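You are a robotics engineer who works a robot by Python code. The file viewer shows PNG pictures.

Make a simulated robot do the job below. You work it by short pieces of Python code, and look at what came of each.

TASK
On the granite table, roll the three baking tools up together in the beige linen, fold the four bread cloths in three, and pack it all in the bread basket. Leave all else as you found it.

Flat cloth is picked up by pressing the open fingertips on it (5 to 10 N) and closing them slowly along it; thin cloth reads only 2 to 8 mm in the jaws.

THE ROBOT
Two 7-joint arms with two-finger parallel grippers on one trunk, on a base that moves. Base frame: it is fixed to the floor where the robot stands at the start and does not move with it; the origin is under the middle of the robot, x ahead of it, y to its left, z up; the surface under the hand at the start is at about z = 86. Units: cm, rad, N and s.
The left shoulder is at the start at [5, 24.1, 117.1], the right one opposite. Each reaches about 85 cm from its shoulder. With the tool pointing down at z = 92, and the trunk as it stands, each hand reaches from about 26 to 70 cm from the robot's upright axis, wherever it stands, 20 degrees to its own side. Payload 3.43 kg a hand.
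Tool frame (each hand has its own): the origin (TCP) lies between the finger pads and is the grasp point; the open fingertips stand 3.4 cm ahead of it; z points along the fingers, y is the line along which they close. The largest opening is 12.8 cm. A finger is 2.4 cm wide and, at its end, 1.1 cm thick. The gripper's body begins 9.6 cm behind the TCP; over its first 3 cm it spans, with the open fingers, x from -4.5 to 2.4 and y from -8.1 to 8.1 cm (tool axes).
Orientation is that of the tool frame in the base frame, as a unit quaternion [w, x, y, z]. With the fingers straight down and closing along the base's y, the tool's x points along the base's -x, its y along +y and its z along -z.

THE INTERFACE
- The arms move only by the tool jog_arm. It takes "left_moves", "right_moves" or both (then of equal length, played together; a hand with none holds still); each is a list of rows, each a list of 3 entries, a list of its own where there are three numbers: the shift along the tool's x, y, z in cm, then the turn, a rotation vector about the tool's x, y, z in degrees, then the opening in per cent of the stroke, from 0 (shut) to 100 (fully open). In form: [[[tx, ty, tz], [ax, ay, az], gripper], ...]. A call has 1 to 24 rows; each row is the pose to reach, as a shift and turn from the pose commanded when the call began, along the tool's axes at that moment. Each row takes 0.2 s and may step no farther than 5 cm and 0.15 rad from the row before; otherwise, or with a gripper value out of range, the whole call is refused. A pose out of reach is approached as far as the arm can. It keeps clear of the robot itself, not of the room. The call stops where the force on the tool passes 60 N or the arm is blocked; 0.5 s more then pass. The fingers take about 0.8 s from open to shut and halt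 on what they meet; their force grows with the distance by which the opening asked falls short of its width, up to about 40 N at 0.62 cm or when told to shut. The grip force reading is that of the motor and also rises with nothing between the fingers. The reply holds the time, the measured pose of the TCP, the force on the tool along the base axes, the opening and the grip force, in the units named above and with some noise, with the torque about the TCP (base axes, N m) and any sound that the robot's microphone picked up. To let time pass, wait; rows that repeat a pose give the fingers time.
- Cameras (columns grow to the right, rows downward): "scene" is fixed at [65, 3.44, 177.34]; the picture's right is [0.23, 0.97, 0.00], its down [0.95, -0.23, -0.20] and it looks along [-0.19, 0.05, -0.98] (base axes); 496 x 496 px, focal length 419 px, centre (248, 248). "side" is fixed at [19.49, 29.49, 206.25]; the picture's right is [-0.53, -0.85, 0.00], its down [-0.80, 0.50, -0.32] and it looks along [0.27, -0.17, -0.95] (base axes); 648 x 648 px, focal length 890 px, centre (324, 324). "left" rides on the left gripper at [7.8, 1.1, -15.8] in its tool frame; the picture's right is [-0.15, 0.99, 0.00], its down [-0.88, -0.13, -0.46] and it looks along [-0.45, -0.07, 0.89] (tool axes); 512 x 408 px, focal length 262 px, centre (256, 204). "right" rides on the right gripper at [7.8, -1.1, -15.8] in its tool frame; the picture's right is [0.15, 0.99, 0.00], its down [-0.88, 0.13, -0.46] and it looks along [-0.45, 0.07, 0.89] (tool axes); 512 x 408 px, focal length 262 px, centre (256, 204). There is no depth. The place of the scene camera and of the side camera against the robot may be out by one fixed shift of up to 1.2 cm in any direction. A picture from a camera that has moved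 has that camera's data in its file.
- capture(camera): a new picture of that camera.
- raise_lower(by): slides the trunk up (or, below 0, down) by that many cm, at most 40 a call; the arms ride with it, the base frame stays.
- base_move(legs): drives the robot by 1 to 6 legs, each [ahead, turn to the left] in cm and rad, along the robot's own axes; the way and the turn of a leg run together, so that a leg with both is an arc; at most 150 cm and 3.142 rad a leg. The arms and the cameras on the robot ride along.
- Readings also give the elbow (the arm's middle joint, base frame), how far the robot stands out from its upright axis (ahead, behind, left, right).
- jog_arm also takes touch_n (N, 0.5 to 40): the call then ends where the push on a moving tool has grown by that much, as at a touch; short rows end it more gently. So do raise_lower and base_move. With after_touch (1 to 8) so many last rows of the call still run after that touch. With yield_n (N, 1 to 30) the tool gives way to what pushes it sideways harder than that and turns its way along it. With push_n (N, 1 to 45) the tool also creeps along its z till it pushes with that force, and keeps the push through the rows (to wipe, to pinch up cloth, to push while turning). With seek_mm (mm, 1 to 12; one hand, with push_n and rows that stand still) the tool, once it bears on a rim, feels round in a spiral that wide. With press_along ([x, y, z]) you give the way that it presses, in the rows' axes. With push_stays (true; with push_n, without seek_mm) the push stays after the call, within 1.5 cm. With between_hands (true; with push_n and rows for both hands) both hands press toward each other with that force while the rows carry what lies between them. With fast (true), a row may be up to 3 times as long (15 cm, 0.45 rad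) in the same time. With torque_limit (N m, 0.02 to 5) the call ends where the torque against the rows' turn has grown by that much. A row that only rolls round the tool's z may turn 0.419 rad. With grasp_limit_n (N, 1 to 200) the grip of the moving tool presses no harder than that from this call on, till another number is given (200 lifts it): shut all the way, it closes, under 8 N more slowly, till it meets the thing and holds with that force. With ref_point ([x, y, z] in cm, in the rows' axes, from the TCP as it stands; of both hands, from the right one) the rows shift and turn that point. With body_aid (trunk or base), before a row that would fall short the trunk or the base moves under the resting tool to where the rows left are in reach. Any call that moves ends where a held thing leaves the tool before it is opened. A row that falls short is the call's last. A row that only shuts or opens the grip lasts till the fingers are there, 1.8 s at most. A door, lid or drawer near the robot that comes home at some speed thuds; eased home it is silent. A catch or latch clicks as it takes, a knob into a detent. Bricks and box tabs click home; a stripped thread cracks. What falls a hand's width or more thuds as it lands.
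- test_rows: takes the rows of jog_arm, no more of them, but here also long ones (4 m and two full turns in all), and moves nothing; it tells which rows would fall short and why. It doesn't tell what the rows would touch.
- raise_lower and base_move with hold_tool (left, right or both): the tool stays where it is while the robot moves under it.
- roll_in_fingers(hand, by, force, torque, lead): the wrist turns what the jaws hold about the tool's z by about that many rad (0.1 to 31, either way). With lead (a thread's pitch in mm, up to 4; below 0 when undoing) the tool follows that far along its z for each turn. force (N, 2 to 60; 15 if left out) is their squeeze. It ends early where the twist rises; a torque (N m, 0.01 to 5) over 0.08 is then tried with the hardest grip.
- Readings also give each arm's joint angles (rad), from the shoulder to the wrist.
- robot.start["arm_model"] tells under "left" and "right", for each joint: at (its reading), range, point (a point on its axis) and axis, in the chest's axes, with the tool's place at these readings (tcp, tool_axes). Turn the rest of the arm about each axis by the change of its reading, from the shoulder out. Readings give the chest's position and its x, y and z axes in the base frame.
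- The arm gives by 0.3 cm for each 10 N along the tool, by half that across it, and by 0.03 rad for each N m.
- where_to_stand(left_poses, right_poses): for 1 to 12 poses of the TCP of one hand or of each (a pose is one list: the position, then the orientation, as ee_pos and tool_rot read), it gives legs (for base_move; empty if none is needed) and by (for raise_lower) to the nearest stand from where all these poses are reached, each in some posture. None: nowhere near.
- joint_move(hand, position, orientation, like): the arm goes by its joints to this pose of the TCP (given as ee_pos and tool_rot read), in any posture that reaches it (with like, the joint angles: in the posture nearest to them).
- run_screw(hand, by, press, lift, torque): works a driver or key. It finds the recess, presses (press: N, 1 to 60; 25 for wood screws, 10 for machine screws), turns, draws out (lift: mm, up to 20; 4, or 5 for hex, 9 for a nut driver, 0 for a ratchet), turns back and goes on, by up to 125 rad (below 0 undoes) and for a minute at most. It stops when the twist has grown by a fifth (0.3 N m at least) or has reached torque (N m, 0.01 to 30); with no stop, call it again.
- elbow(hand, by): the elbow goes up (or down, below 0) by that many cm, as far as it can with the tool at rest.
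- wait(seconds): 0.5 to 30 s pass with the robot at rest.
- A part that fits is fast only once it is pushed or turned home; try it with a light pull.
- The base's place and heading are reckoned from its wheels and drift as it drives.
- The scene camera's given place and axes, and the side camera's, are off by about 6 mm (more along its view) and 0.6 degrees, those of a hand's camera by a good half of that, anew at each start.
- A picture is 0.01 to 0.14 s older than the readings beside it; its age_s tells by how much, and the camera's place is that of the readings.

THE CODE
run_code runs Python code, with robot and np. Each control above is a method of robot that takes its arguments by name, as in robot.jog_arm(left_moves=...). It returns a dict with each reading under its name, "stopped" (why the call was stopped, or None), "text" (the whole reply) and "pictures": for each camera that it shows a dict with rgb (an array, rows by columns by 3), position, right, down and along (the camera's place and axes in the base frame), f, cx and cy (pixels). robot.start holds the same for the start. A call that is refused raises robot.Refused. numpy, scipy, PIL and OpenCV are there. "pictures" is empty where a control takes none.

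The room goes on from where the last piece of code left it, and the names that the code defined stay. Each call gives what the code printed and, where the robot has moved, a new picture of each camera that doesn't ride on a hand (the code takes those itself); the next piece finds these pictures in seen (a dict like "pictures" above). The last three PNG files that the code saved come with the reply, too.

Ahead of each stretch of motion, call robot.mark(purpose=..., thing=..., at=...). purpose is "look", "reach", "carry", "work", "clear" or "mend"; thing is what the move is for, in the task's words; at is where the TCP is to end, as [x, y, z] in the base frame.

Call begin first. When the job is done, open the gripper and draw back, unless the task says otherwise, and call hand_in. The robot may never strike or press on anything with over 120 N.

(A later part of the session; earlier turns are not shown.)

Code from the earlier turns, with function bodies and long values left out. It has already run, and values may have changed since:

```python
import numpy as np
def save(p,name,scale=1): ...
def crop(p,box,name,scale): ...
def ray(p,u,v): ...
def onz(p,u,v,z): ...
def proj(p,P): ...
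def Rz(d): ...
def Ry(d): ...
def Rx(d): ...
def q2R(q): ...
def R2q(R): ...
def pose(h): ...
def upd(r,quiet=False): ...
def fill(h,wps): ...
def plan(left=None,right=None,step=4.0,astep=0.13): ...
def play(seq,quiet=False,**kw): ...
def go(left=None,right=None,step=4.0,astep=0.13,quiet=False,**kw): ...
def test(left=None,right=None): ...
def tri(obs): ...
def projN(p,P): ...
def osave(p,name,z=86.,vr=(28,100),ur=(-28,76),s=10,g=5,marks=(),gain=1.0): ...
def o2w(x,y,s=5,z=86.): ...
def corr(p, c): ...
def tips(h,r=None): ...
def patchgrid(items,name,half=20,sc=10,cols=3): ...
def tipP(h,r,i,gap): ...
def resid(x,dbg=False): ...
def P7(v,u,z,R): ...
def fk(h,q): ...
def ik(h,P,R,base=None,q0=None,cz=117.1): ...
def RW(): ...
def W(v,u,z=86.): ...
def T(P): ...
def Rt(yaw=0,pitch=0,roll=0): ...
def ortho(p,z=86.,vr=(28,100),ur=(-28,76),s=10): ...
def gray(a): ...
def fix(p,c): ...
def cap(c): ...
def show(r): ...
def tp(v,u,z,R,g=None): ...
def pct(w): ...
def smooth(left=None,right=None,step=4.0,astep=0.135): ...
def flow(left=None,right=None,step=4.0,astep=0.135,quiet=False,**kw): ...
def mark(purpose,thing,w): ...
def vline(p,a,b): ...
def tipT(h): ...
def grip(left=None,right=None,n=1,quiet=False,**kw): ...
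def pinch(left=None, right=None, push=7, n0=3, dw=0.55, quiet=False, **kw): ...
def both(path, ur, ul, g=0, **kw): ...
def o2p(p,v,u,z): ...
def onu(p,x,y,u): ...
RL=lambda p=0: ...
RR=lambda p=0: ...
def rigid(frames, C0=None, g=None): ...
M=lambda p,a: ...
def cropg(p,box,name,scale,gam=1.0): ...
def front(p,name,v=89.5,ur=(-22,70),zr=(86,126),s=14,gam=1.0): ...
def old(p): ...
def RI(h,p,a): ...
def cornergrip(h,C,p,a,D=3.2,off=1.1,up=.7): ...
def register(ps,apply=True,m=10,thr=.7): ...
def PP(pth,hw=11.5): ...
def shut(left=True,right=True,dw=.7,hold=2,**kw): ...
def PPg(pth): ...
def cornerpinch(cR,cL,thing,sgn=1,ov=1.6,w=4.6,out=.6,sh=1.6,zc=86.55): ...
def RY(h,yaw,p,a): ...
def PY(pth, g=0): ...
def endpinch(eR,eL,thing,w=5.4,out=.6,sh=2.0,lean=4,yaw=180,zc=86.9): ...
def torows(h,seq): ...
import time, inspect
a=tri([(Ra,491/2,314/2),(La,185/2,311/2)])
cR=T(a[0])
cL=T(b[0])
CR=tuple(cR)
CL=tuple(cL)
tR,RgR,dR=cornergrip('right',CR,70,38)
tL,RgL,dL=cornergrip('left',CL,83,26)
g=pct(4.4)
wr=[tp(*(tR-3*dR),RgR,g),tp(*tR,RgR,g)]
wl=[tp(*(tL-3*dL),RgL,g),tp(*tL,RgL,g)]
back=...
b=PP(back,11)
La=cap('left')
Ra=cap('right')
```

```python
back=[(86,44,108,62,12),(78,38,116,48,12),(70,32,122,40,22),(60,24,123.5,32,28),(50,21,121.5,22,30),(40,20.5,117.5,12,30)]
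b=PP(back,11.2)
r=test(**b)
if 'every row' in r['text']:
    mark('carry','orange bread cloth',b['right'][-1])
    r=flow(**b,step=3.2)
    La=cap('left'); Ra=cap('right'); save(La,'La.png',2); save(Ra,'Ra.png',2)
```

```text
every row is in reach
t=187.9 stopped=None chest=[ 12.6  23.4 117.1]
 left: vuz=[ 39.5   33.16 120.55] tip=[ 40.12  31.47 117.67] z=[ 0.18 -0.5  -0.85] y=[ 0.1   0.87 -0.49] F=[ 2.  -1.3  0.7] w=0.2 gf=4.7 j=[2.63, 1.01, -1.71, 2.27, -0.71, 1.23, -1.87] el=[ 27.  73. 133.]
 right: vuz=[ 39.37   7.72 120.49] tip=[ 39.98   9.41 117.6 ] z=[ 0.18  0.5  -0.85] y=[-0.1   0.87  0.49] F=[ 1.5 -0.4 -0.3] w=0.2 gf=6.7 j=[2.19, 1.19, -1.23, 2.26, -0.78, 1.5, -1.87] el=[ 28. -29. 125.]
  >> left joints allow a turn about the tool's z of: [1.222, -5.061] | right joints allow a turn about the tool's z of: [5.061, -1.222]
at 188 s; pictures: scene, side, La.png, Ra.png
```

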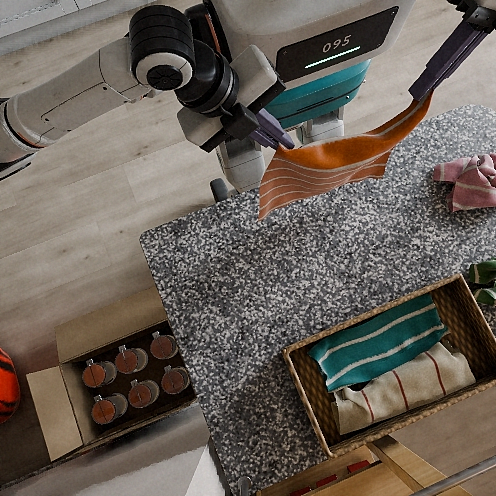

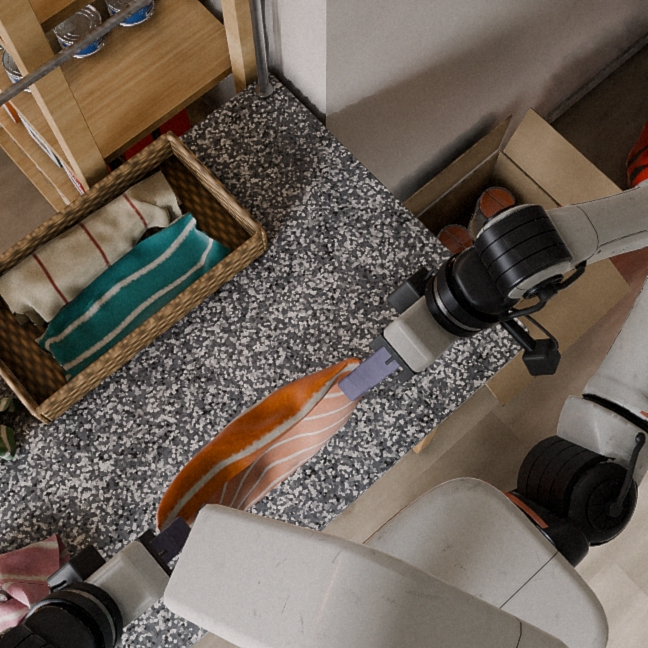

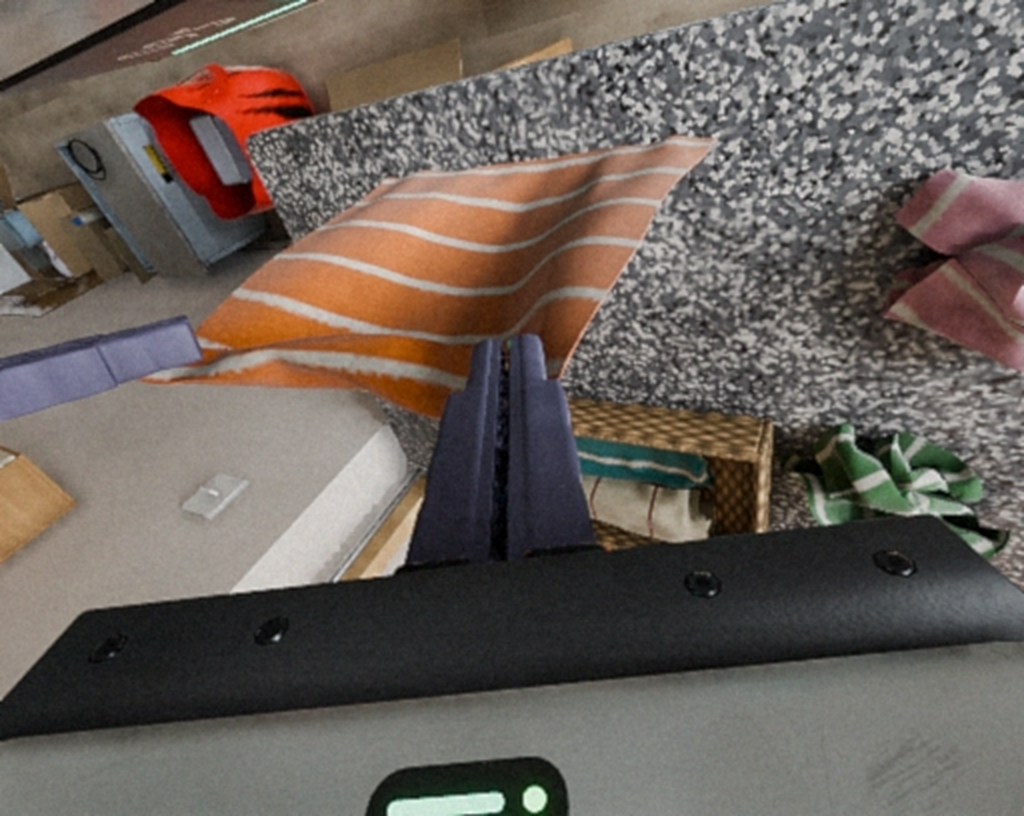

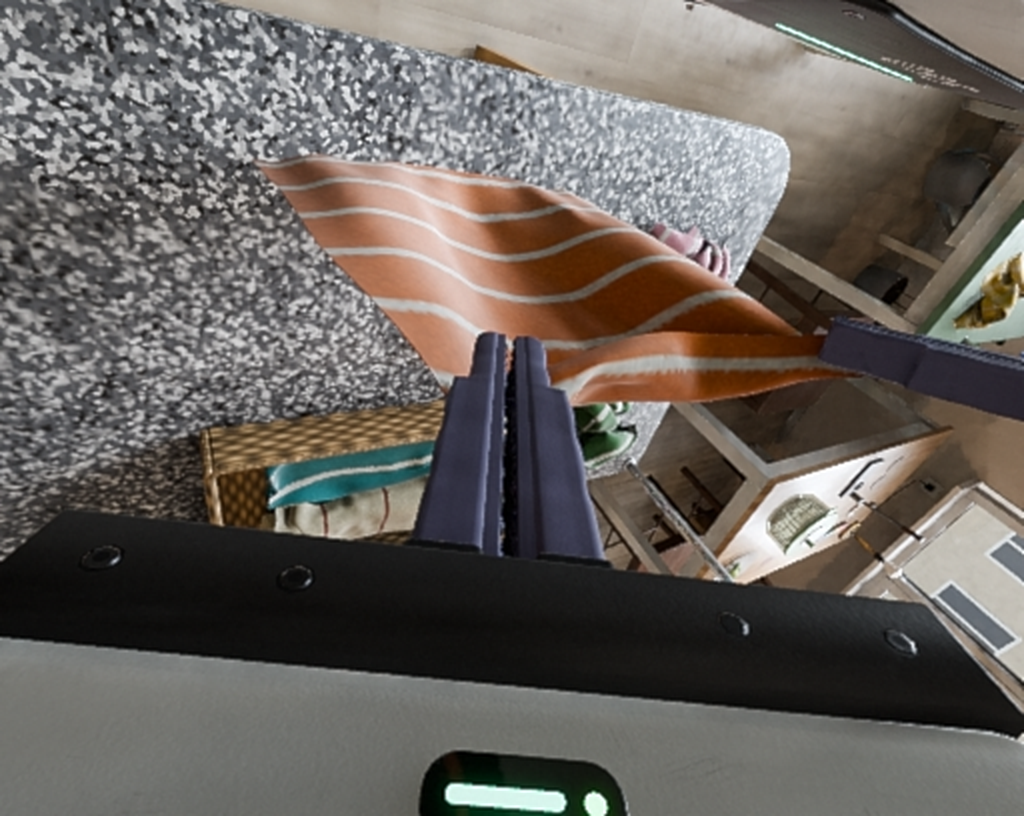

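```python
S=cap('scene'); D=cap('side')
a=tri([(La,385/2,180/2),(Ra,257/2,162/2),(S,260,220)]); b=tri([(La,716/2,139/2),(S,383,177)])
print(T(a[0]),a[1],T(b[0]),b[1])
```

```text
[41.16313489  3.85741113 90.80896193] [array([6.1, 8.3]), array([-0.3, -3.4]), array([-4.9, -4.9])] [41.91822828 33.90472846 87.09871184] [array([5.4, 6.8]), array([-5.3, -2.5])]
at 190 s; pictures: none, as the robot has not moved
```

```python
S=cap('scene'); La=cap('left'); Ra=cap('right'); save(La,'La.png',2); save(Ra,'Ra.png',2); crop(S,(230,70,460,250),'S.png',4)
```

```text
at 190 s; pictures: La.png, Ra.png, S.png
```

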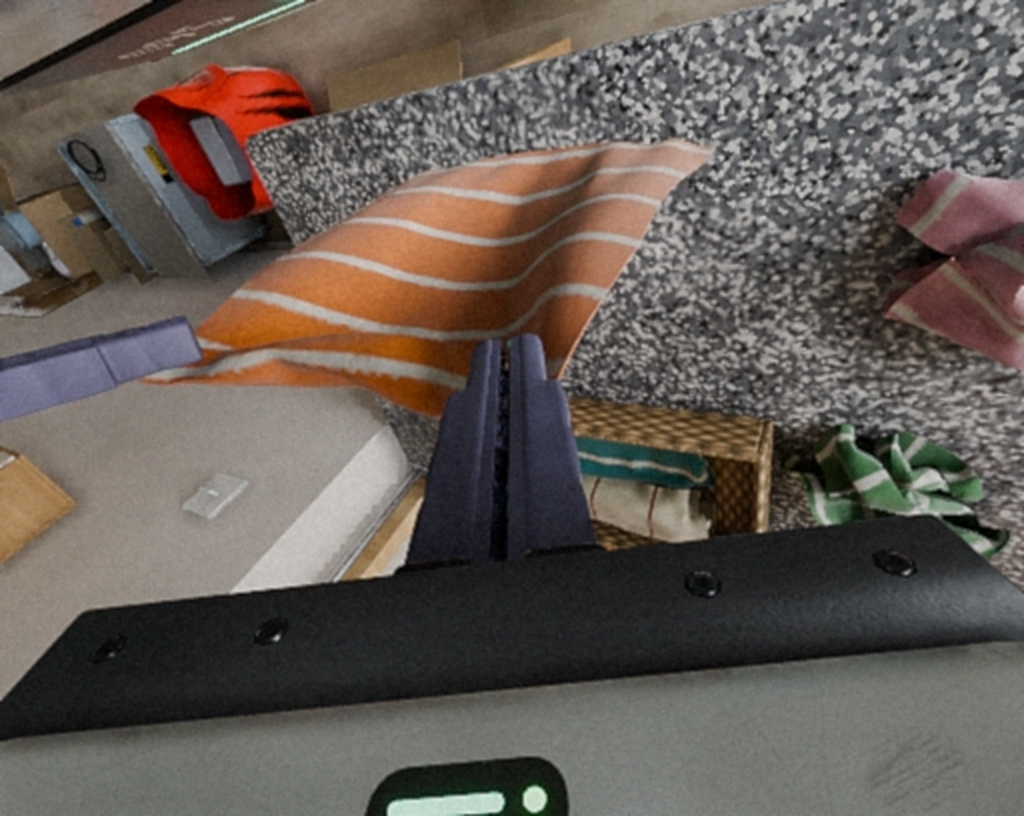

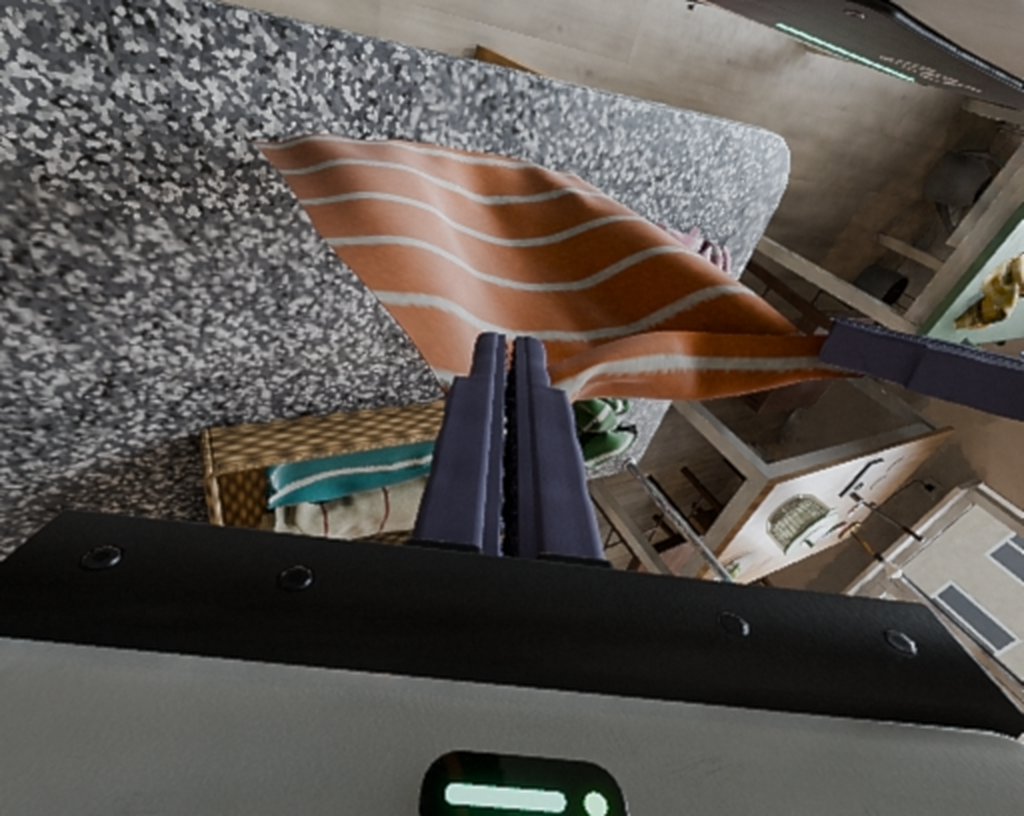

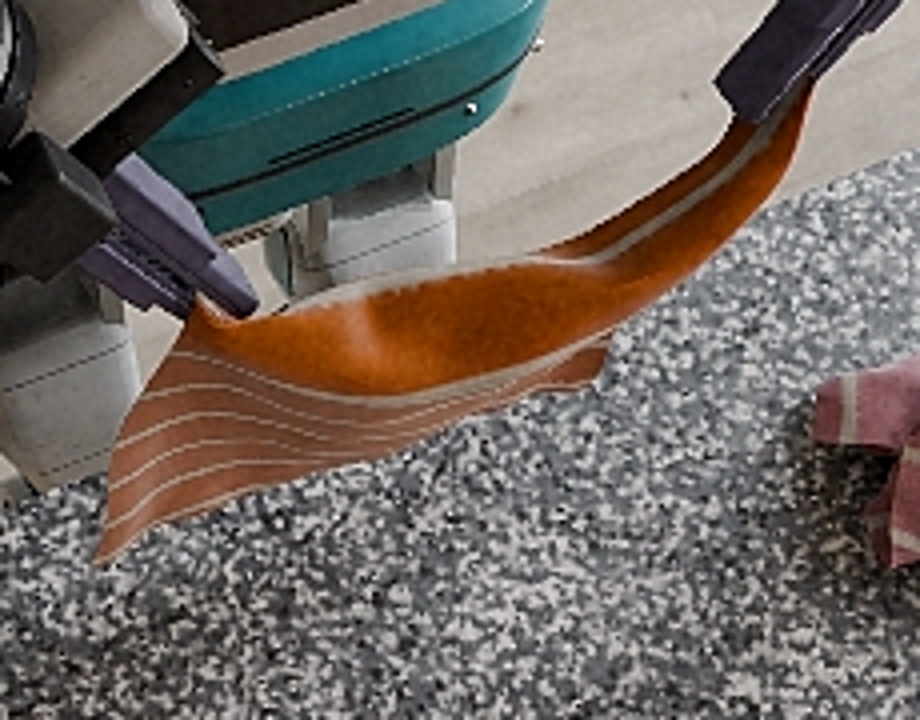

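```python
a=tri([(Ra,258/2,145/2),(S,230+95/4,70+565/4)]); b=tri([(La,716/2,147/2),(S,230+597/4,70+385/4)])
print(T(a[0]),a[1],T(b[0]),b[1])
```

```text
[40.39656612  3.88983753 91.33718778] [array([-0.2, -0. ]), array([ 0.1, -0. ])] [40.83675788 33.77869349 89.73346136] [array([0.7, 0.8]), array([-0.7, -0.3])]
at 190 s; pictures: none, as the robot has not moved
```

```python
pth=[(41,20.5,113.8,11,30),(46,20.5,109.2,9,30),(53,20.5,103.2,5,30),(59.5,20.5,97.3,2,30)]
b=PP(pth,11.5)
mark('work','orange bread cloth',b['right'][-1])
r=flow(**b,step=2.4)
S=cap('scene'); La=cap('left'); Ra=cap('right')
osave(S,'So.png',86.3,s=18,vr=(32,72),ur=(-4,44)); osave(La,'Lo.png',86.3,s=18,vr=(32,72),ur=(-4,44)); osave(Ra,'Ro.png',86.3,s=18,vr=(32,72),ur=(-4,44))
```

```text
t=193.3 stopped=None chest=[ 12.6  23.4 117.1]
 left: vuz=[ 59.24  33.74 100.08] tip=[59.32 32.03 97.14] z=[ 0.02 -0.5  -0.86] y=[ 0.02  0.86 -0.5 ] F=[1.  0.  0.1] w=0.2 gf=4.9 j=[1.98, 0.79, -2.0, 1.8, -0.96, 0.96, -2.37] el=[ 39.  68. 126.]
 right: vuz=[ 59.38   7.38 100.16] tip=[59.47  9.07 97.21] z=[ 0.03  0.5  -0.87] y=[-0.02  0.87  0.5 ] F=[ 0.8 -0.7  1.5] w=0.2 gf=6.6 j=[1.67, 0.96, -1.58, 1.78, -1.16, 1.23, -2.39] el=[ 37. -25. 119.]
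  >> left joints allow a turn about the tool's z of: [0.698, -5.76] | right joints allow a turn about the tool's z of: [5.76, -0.524]
at 193 s; pictures: scene, side, So.png, Lo.png, Ro.png
```

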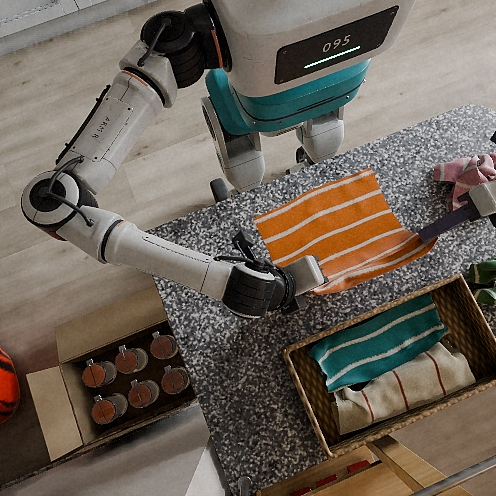

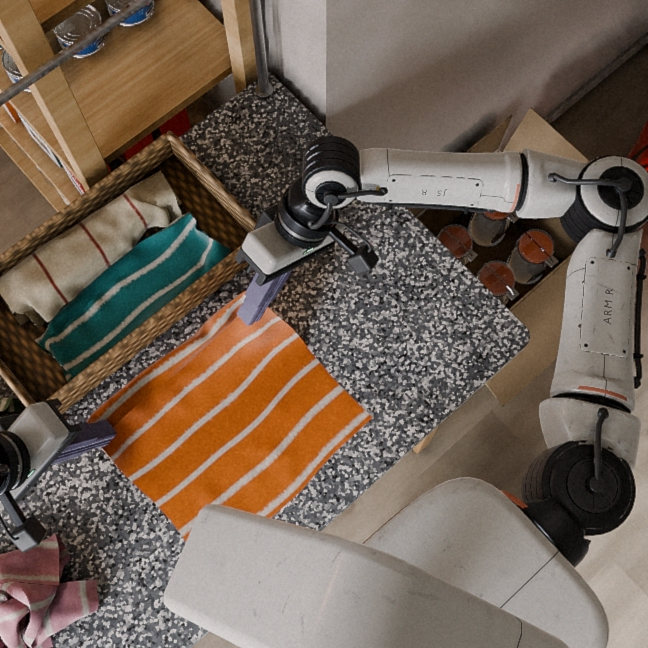

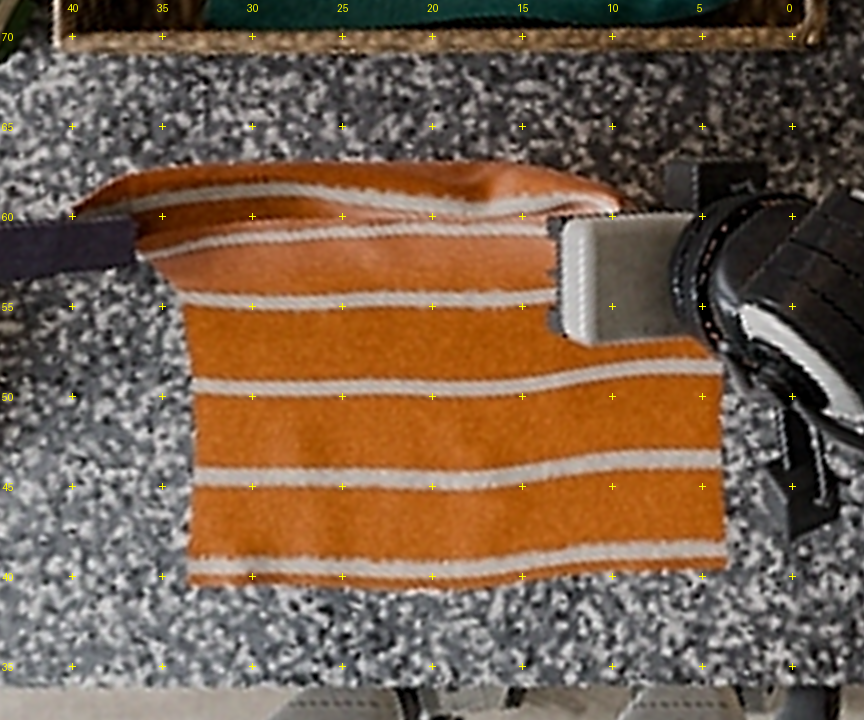

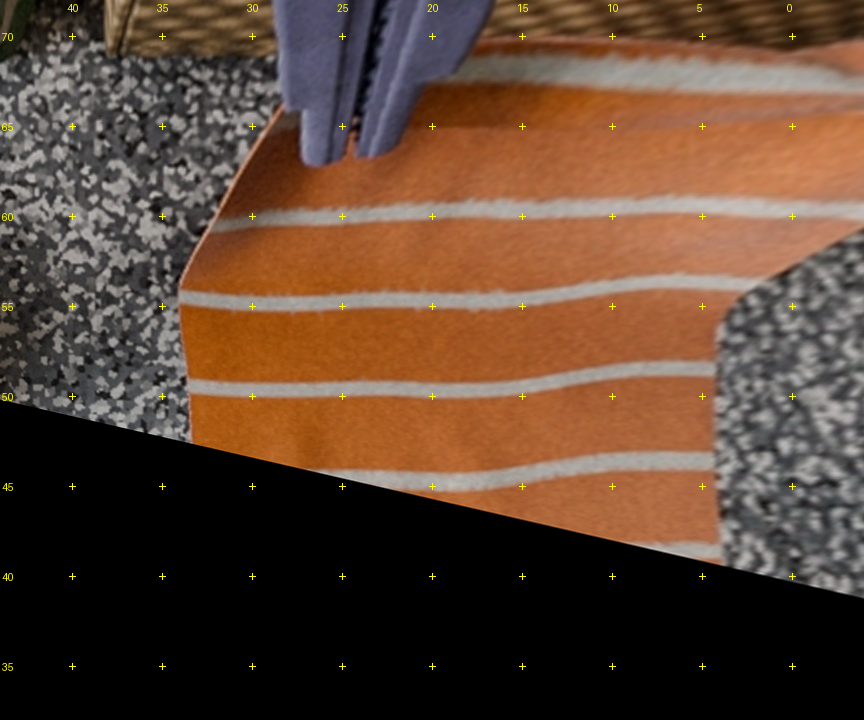

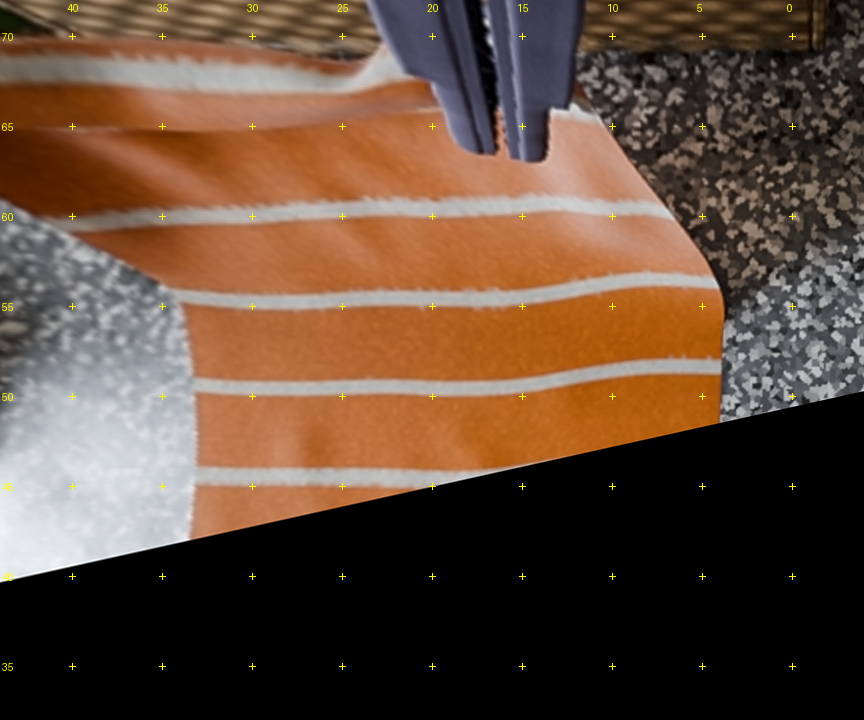

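```python
def PS(pth,dv=0.):  # (v,u,hw,z,pitch,lean[,opening]); right hand dv farther than left
    return {h:[tp(q[0]-s*dv/2,q[1]+s*q[2],q[3],RI(h,q[4],q[5]),pct(q[6]) if len(q)>6 else 0) for q in pth] for h,s in(('right',-1),('left',1))}
b=PS([(59.2,19.9,11.6,94.3,0,30),(56.8,19.3,11.6,91.5,0,30),(53.9,18.9,11.6,89,0,30),(52.2,18.8,11.6,87.6,0,30)],dv=1.2)
mark('work','orange bread cloth',b['right'][-1])
r=flow(**b,step=1.8)
S=cap('scene'); La=cap('left'); Ra=cap('right'); D=cap('side')
osave(S,'So.png',86.8,s=18,vr=(32,72),ur=(-4,44)); osave(La,'Lo.png',86.8,s=18,vr=(32,72),ur=(-4,44)); osave(Ra,'Ro.png',86.8,s=18,vr=(32,72),ur=(-4,44))
```

```text
t=195.4 stopped=None chest=[ 12.6  23.4 117. ]
 left: vuz=[51.6  32.05 90.55] tip=[51.61 30.35 87.61] z=[ 0.   -0.5  -0.87] y=[-0.01  0.87 -0.5 ] F=[ 2.9 -0.1  0.4] w=0.2 gf=4.4 j=[1.91, 0.8, -2.19, 2.07, -1.24, 0.66, -2.13] el=[ 40.  68. 124.]
 right: vuz=[52.85  5.5  90.57] tip=[52.89  7.21 87.63] z=[ 0.01  0.5  -0.86] y=[0.   0.86 0.5 ] F=[ 2.2 -2.2 -0.8] w=0.2 gf=7.1 j=[1.51, 1.13, -1.7, 2.01, -1.3, 1.02, -2.39] el=[ 32. -28. 116.]
  >> left joints allow a turn about the tool's z of: [0.873, -5.411] | right joints allow a turn about the tool's z of: [5.585, -0.524]
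at 195 s; pictures: scene, side, So.png, Lo.png, Ro.png
```

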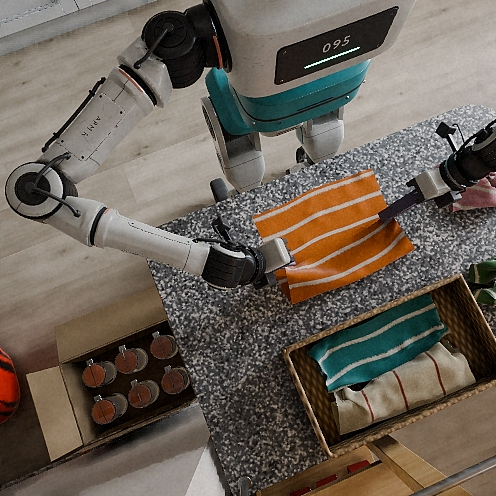

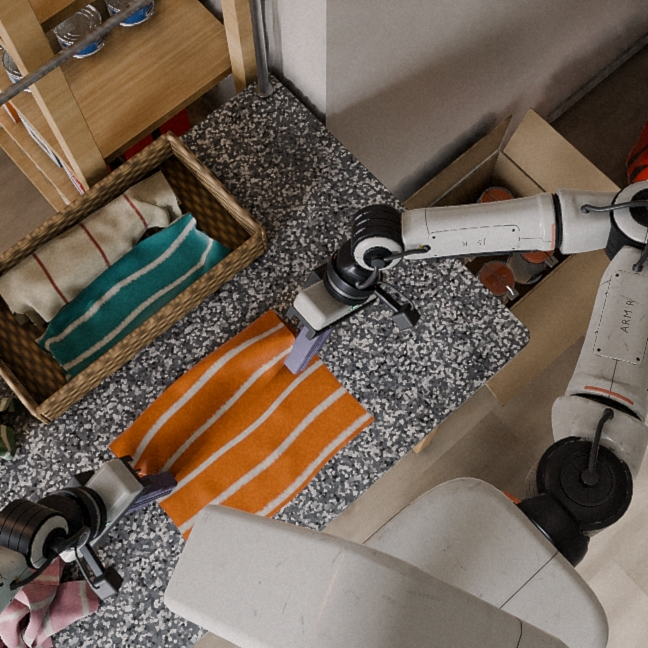

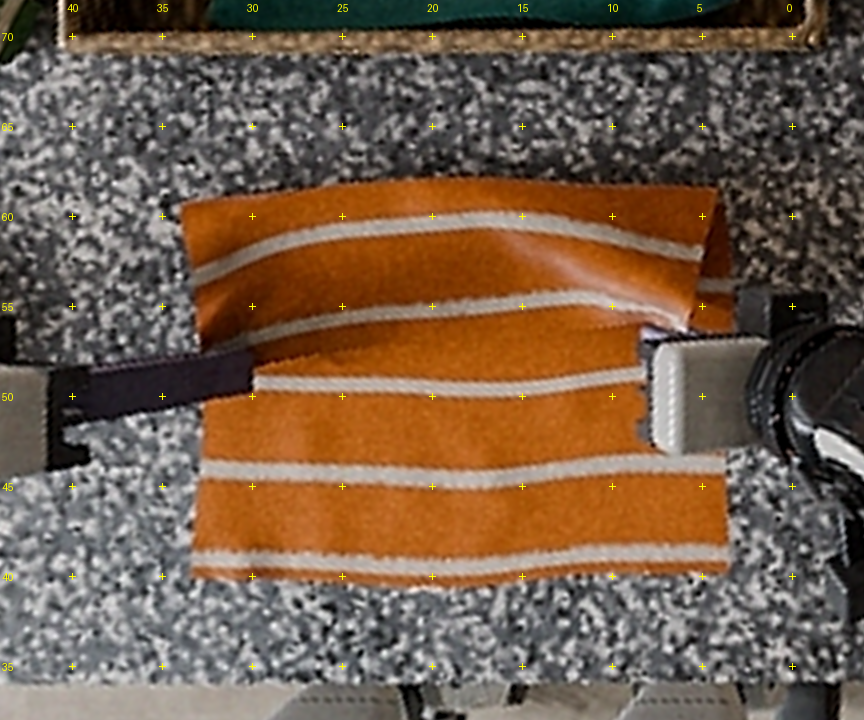

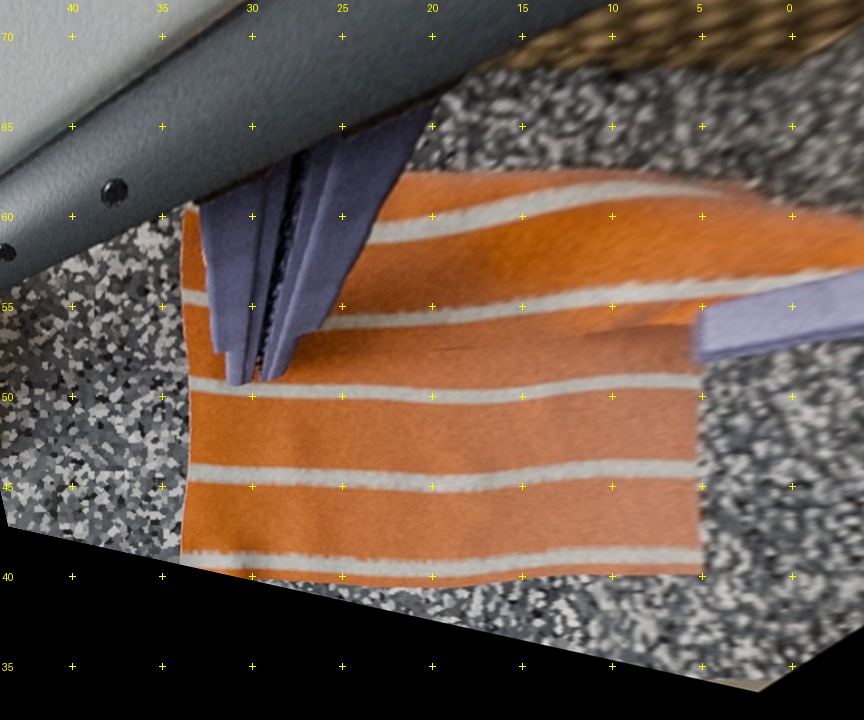

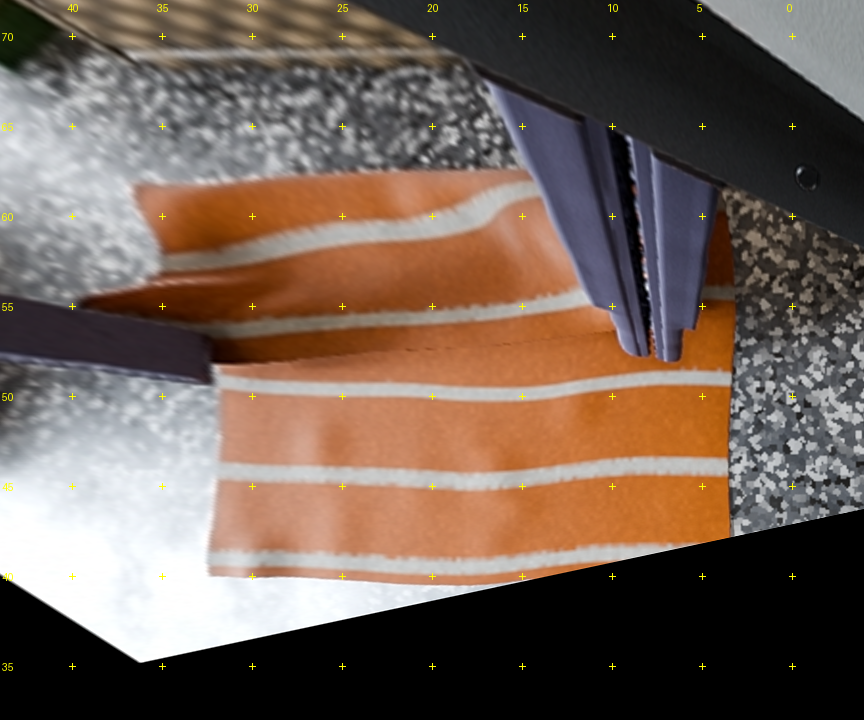

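```python
b=PS([(50.6,18.7,11.7,87.4,0,30,0),(50.5,18.7,12.2,87.9,0,30,3)],dv=0.3)
r=flow(**b,step=[1.0,.35],quiet=True)
b=PS([(50.3,18.7,14.6,90.6,0,27,3.8),(46,18.7,14.5,92,0,14,4.4),(41.5,18.7,13.4,91,0,2,4.6)])
mark('clear','orange bread cloth',b['right'][-1])
r=flow(**b,step=[1.6,2.5,2.5])
S=cap('scene'); La=cap('left'); Ra=cap('right'); D=cap('side')
osave(S,'So.png',86.4,s=18,vr=(32,72),ur=(-4,44)); osave(La,'Lo.png',86.2,s=18,vr=(32,72),ur=(-4,44)); osave(Ra,'Ro.png',86.2,s=18,vr=(32,72),ur=(-4,44))
```

```text
t=198.8 stopped=None chest=[ 12.6  23.4 117.1]
 left: vuz=[41.51 32.25 94.45] tip=[41.51 32.16 91.05] z=[-0.   -0.03 -1.  ] y=[-0.    1.   -0.03] F=[ 1.7 -0.3  2.1] w=4.49 gf=0.1 j=[2.24, 0.41, -2.16, 2.32, -1.25, 0.96, -1.5] el=[ 41.  58. 134.]
 right: vuz=[41.52  5.22 94.39] tip=[41.53  5.32 90.99] z=[ 0.    0.03 -1.  ] y=[-0.    1.    0.03] F=[ 0.  -3.1  0.7] w=4.49 gf=0.2 j=[1.75, 0.96, -1.72, 2.45, -1.5, 1.46, -1.67] el=[ 37. -25. 120.]
  >> left joints allow a turn about the tool's z of: [1.571, -5.236] | right joints allow a turn about the tool's z of: [4.712, -1.222]
at 199 s; pictures: scene, side, So.png, Lo.png, Ro.png
```

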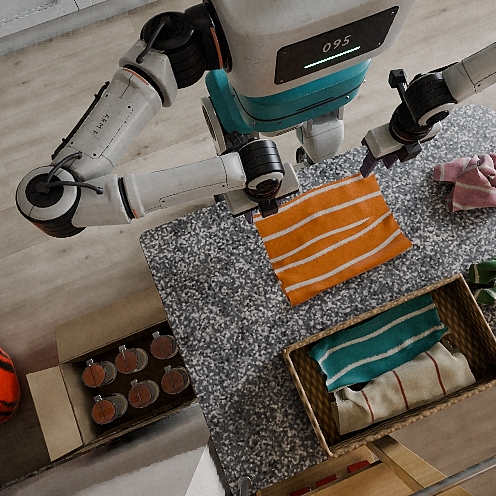

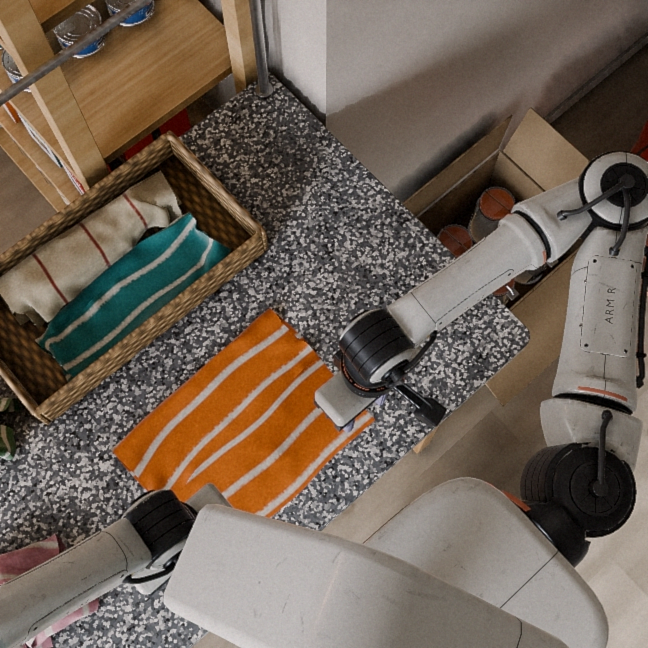

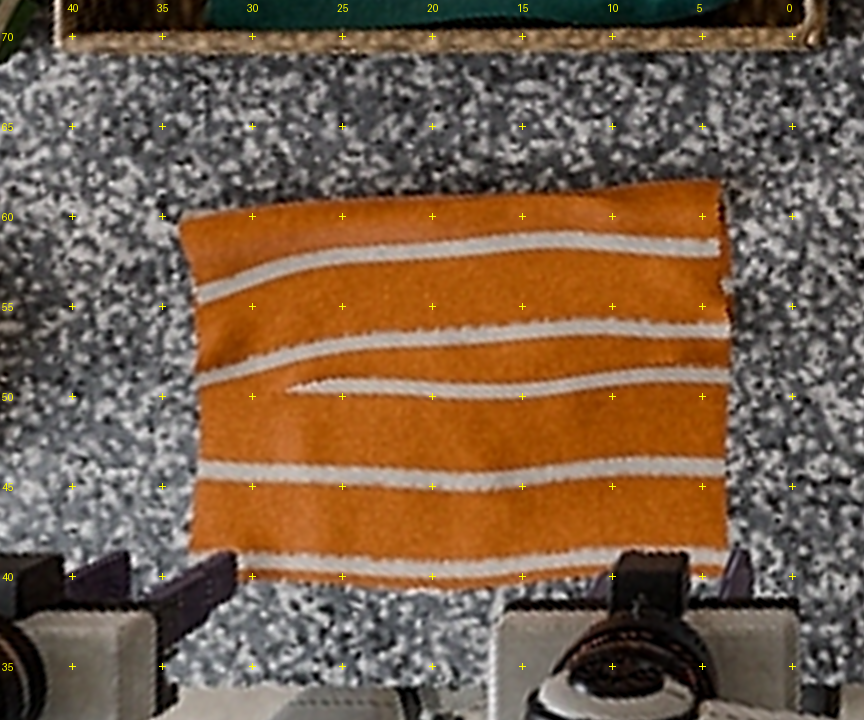

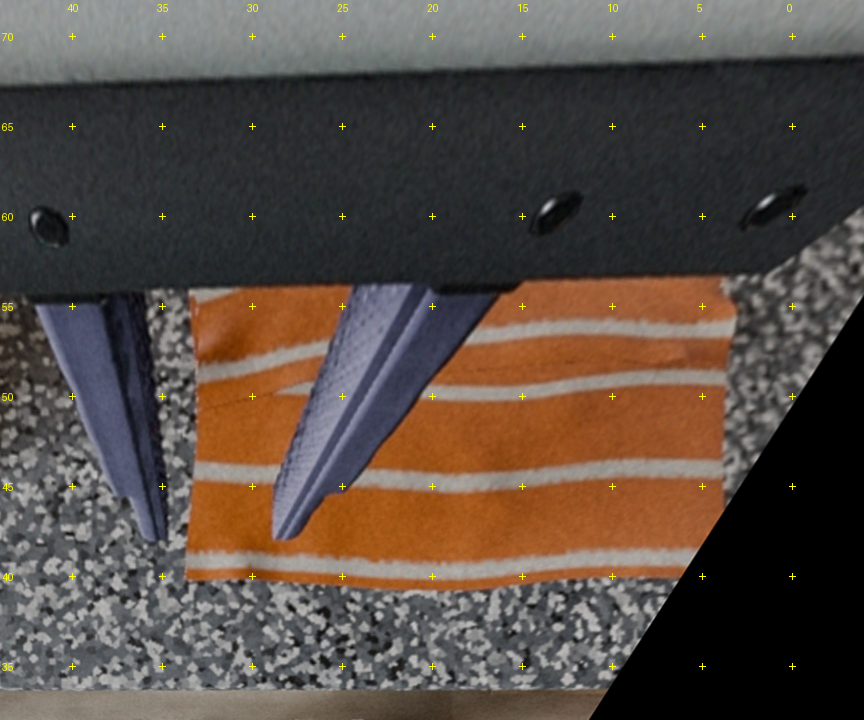

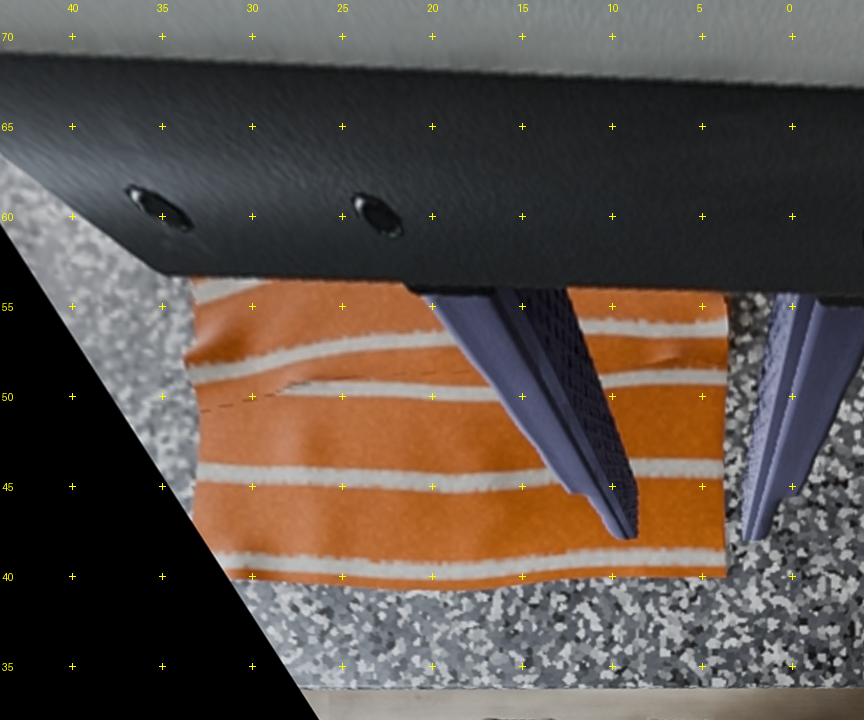

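```python
r=cornerpinch((40.0,3.7),(39.8,33.6),'orange bread cloth')
La=cap('left'); Ra=cap('right'); save(La,'La.png',1.5); save(Ra,'Ra.png',1.5)
```

```text
t=202.8 stopped=None chest=[ 12.6  23.4 117.1]
 left: vuz=[40.19 30.33 89.51] tip=[40.2  30.31 86.11] z=[ 0.   -0.01 -1.  ] y=[ 0.    1.   -0.01] F=[1.9 2.5 9.5] w=0.29 gf=5.2 j=[2.14, 0.24, -2.22, 2.3, -1.42, 0.86, -1.31] el=[ 44.  53. 132.]
 right: vuz=[40.38  6.89 89.54] tip=[40.39  6.9  86.14] z=[ 0.  0. -1.] y=[-0.  1.  0.] F=[ 0.9 -3.2  6.7] w=0.23 gf=6.3 j=[1.62, 0.85, -1.8, 2.45, -1.7, 1.42, -1.54] el=[ 39. -23. 118.]
  >> left joints allow a turn about the tool's z of: [1.571, -5.061] | right joints allow a turn about the tool's z of: [4.538, -1.396]
at 203 s; pictures: scene, side, La.png, Ra.png
```

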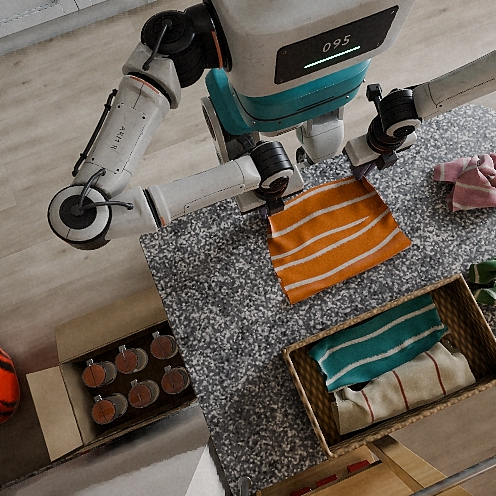

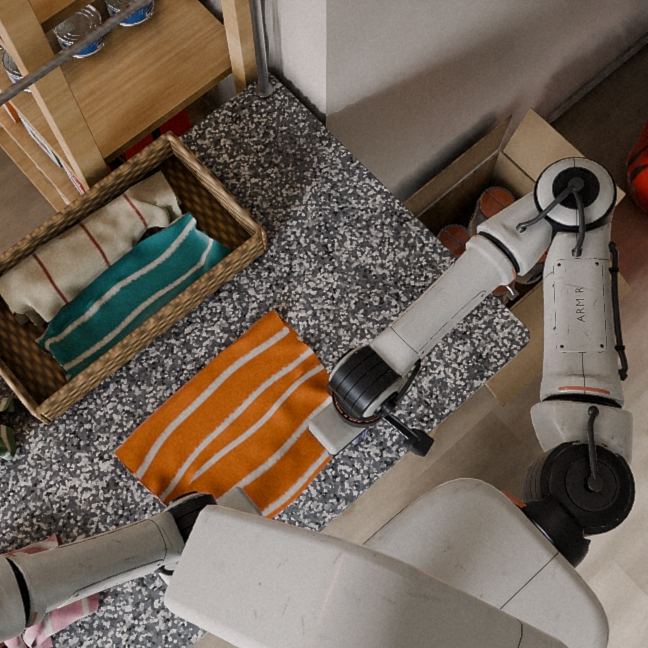

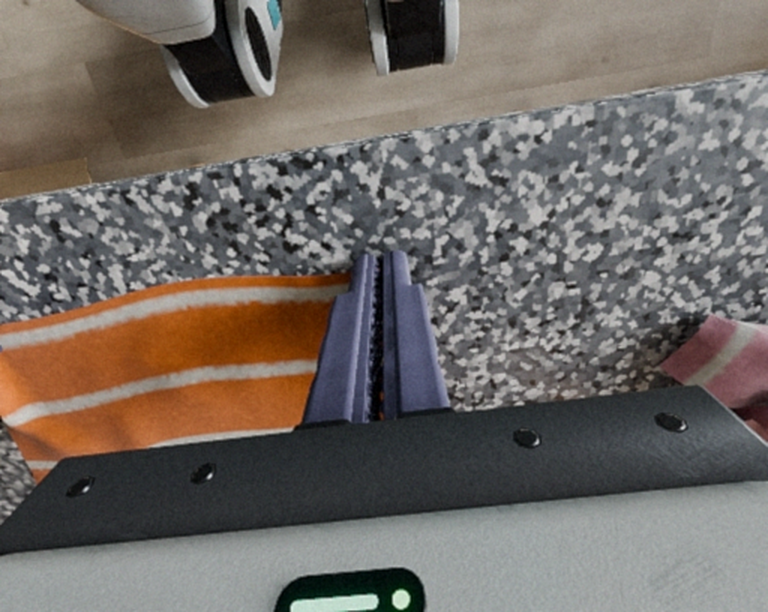

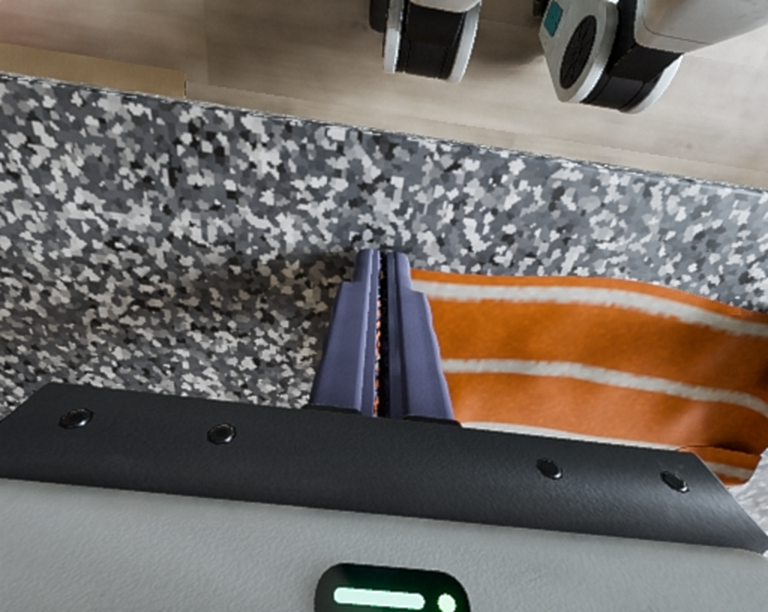

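```python
import linecache
def PYs(pth,dvs):
    return {h:[tp(q[0]-s*d/2,q[1]+s*q[2],q[3],RY(h,q[4],q[5],q[6]),pct(q[7]) if len(q)>7 else 0) for q,d in zip(pth,dvs)] for h,s in(('right',-1),('left',1))}
def flip2(v0,uc,hw,dv0,dv1,thing,ve=19.2,uc1=None):
    uc1=uc if uc1 is None else uc1; k=ve/19.2
    pth=[(v0+1.6,uc,hw,88.6,8,0,12),(v0+4.5*k,uc,hw,91.8,40,0,32),(v0+8.9*k,(uc+uc1)/2,hw,93.6,90,0,45),(v0+13.4*k,uc1,hw,93.3,130,0,45),(v0+17.2*k,uc1,hw,90.8,165,0,45),(v0+ve,uc1,hw,88.2,180,0,45)]
    P=PYs(pth,np.linspace(dv0,dv1,7)[1:]); r=test(**P)
    if 'every row' in r['text']:
        mark('work',thing,P['right'][-1]); return flow(**P,step=2,astep=.14)
r=flip2(39.9,18.6,11.6,.2,1.8,'orange bread cloth')
La,Ra=cap('left'),cap('right'); save(La,'La.png',1.5); save(Ra,'Ra.png',1.5)
D=cap('side'); osave(D,'a.png',87.3,s=22,vr=(42,68),ur=(-2,40),g=2)
```

```text
every row is in reach
t=208.8 stopped=None chest=[ 12.6  23.4 117.1]
 left: vuz=[58.2  32.62 90.63] tip=[58.2  30.23 88.21] z=[ 0.   -0.7  -0.71] y=[ 0.   -0.71  0.7 ] F=[ 3.9 -0.8  1. ] w=0.17 gf=40.2 j=[1.83, 0.8, -2.24, 1.77, -0.59, 0.61, 0.27] el=[ 40.  68. 122.]
 right: vuz=[59.96  4.65 90.53] tip=[59.96  7.06 88.13] z=[-0.    0.71 -0.71] y=[ 0.   -0.71 -0.71] F=[ 1.7 -0.3 -0.2] w=0.23 gf=6.2 j=[1.53, 1.03, -1.83, 1.62, -0.8, 0.95, 0.22] el=[ 35. -26. 116.]
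  >> left joints allow a turn about the tool's z of: [3.665, -3.142] | right joints allow a turn about the tool's z of: [3.142, -3.316]
at 209 s; pictures: scene, side, La.png, Ra.png, a.png
```

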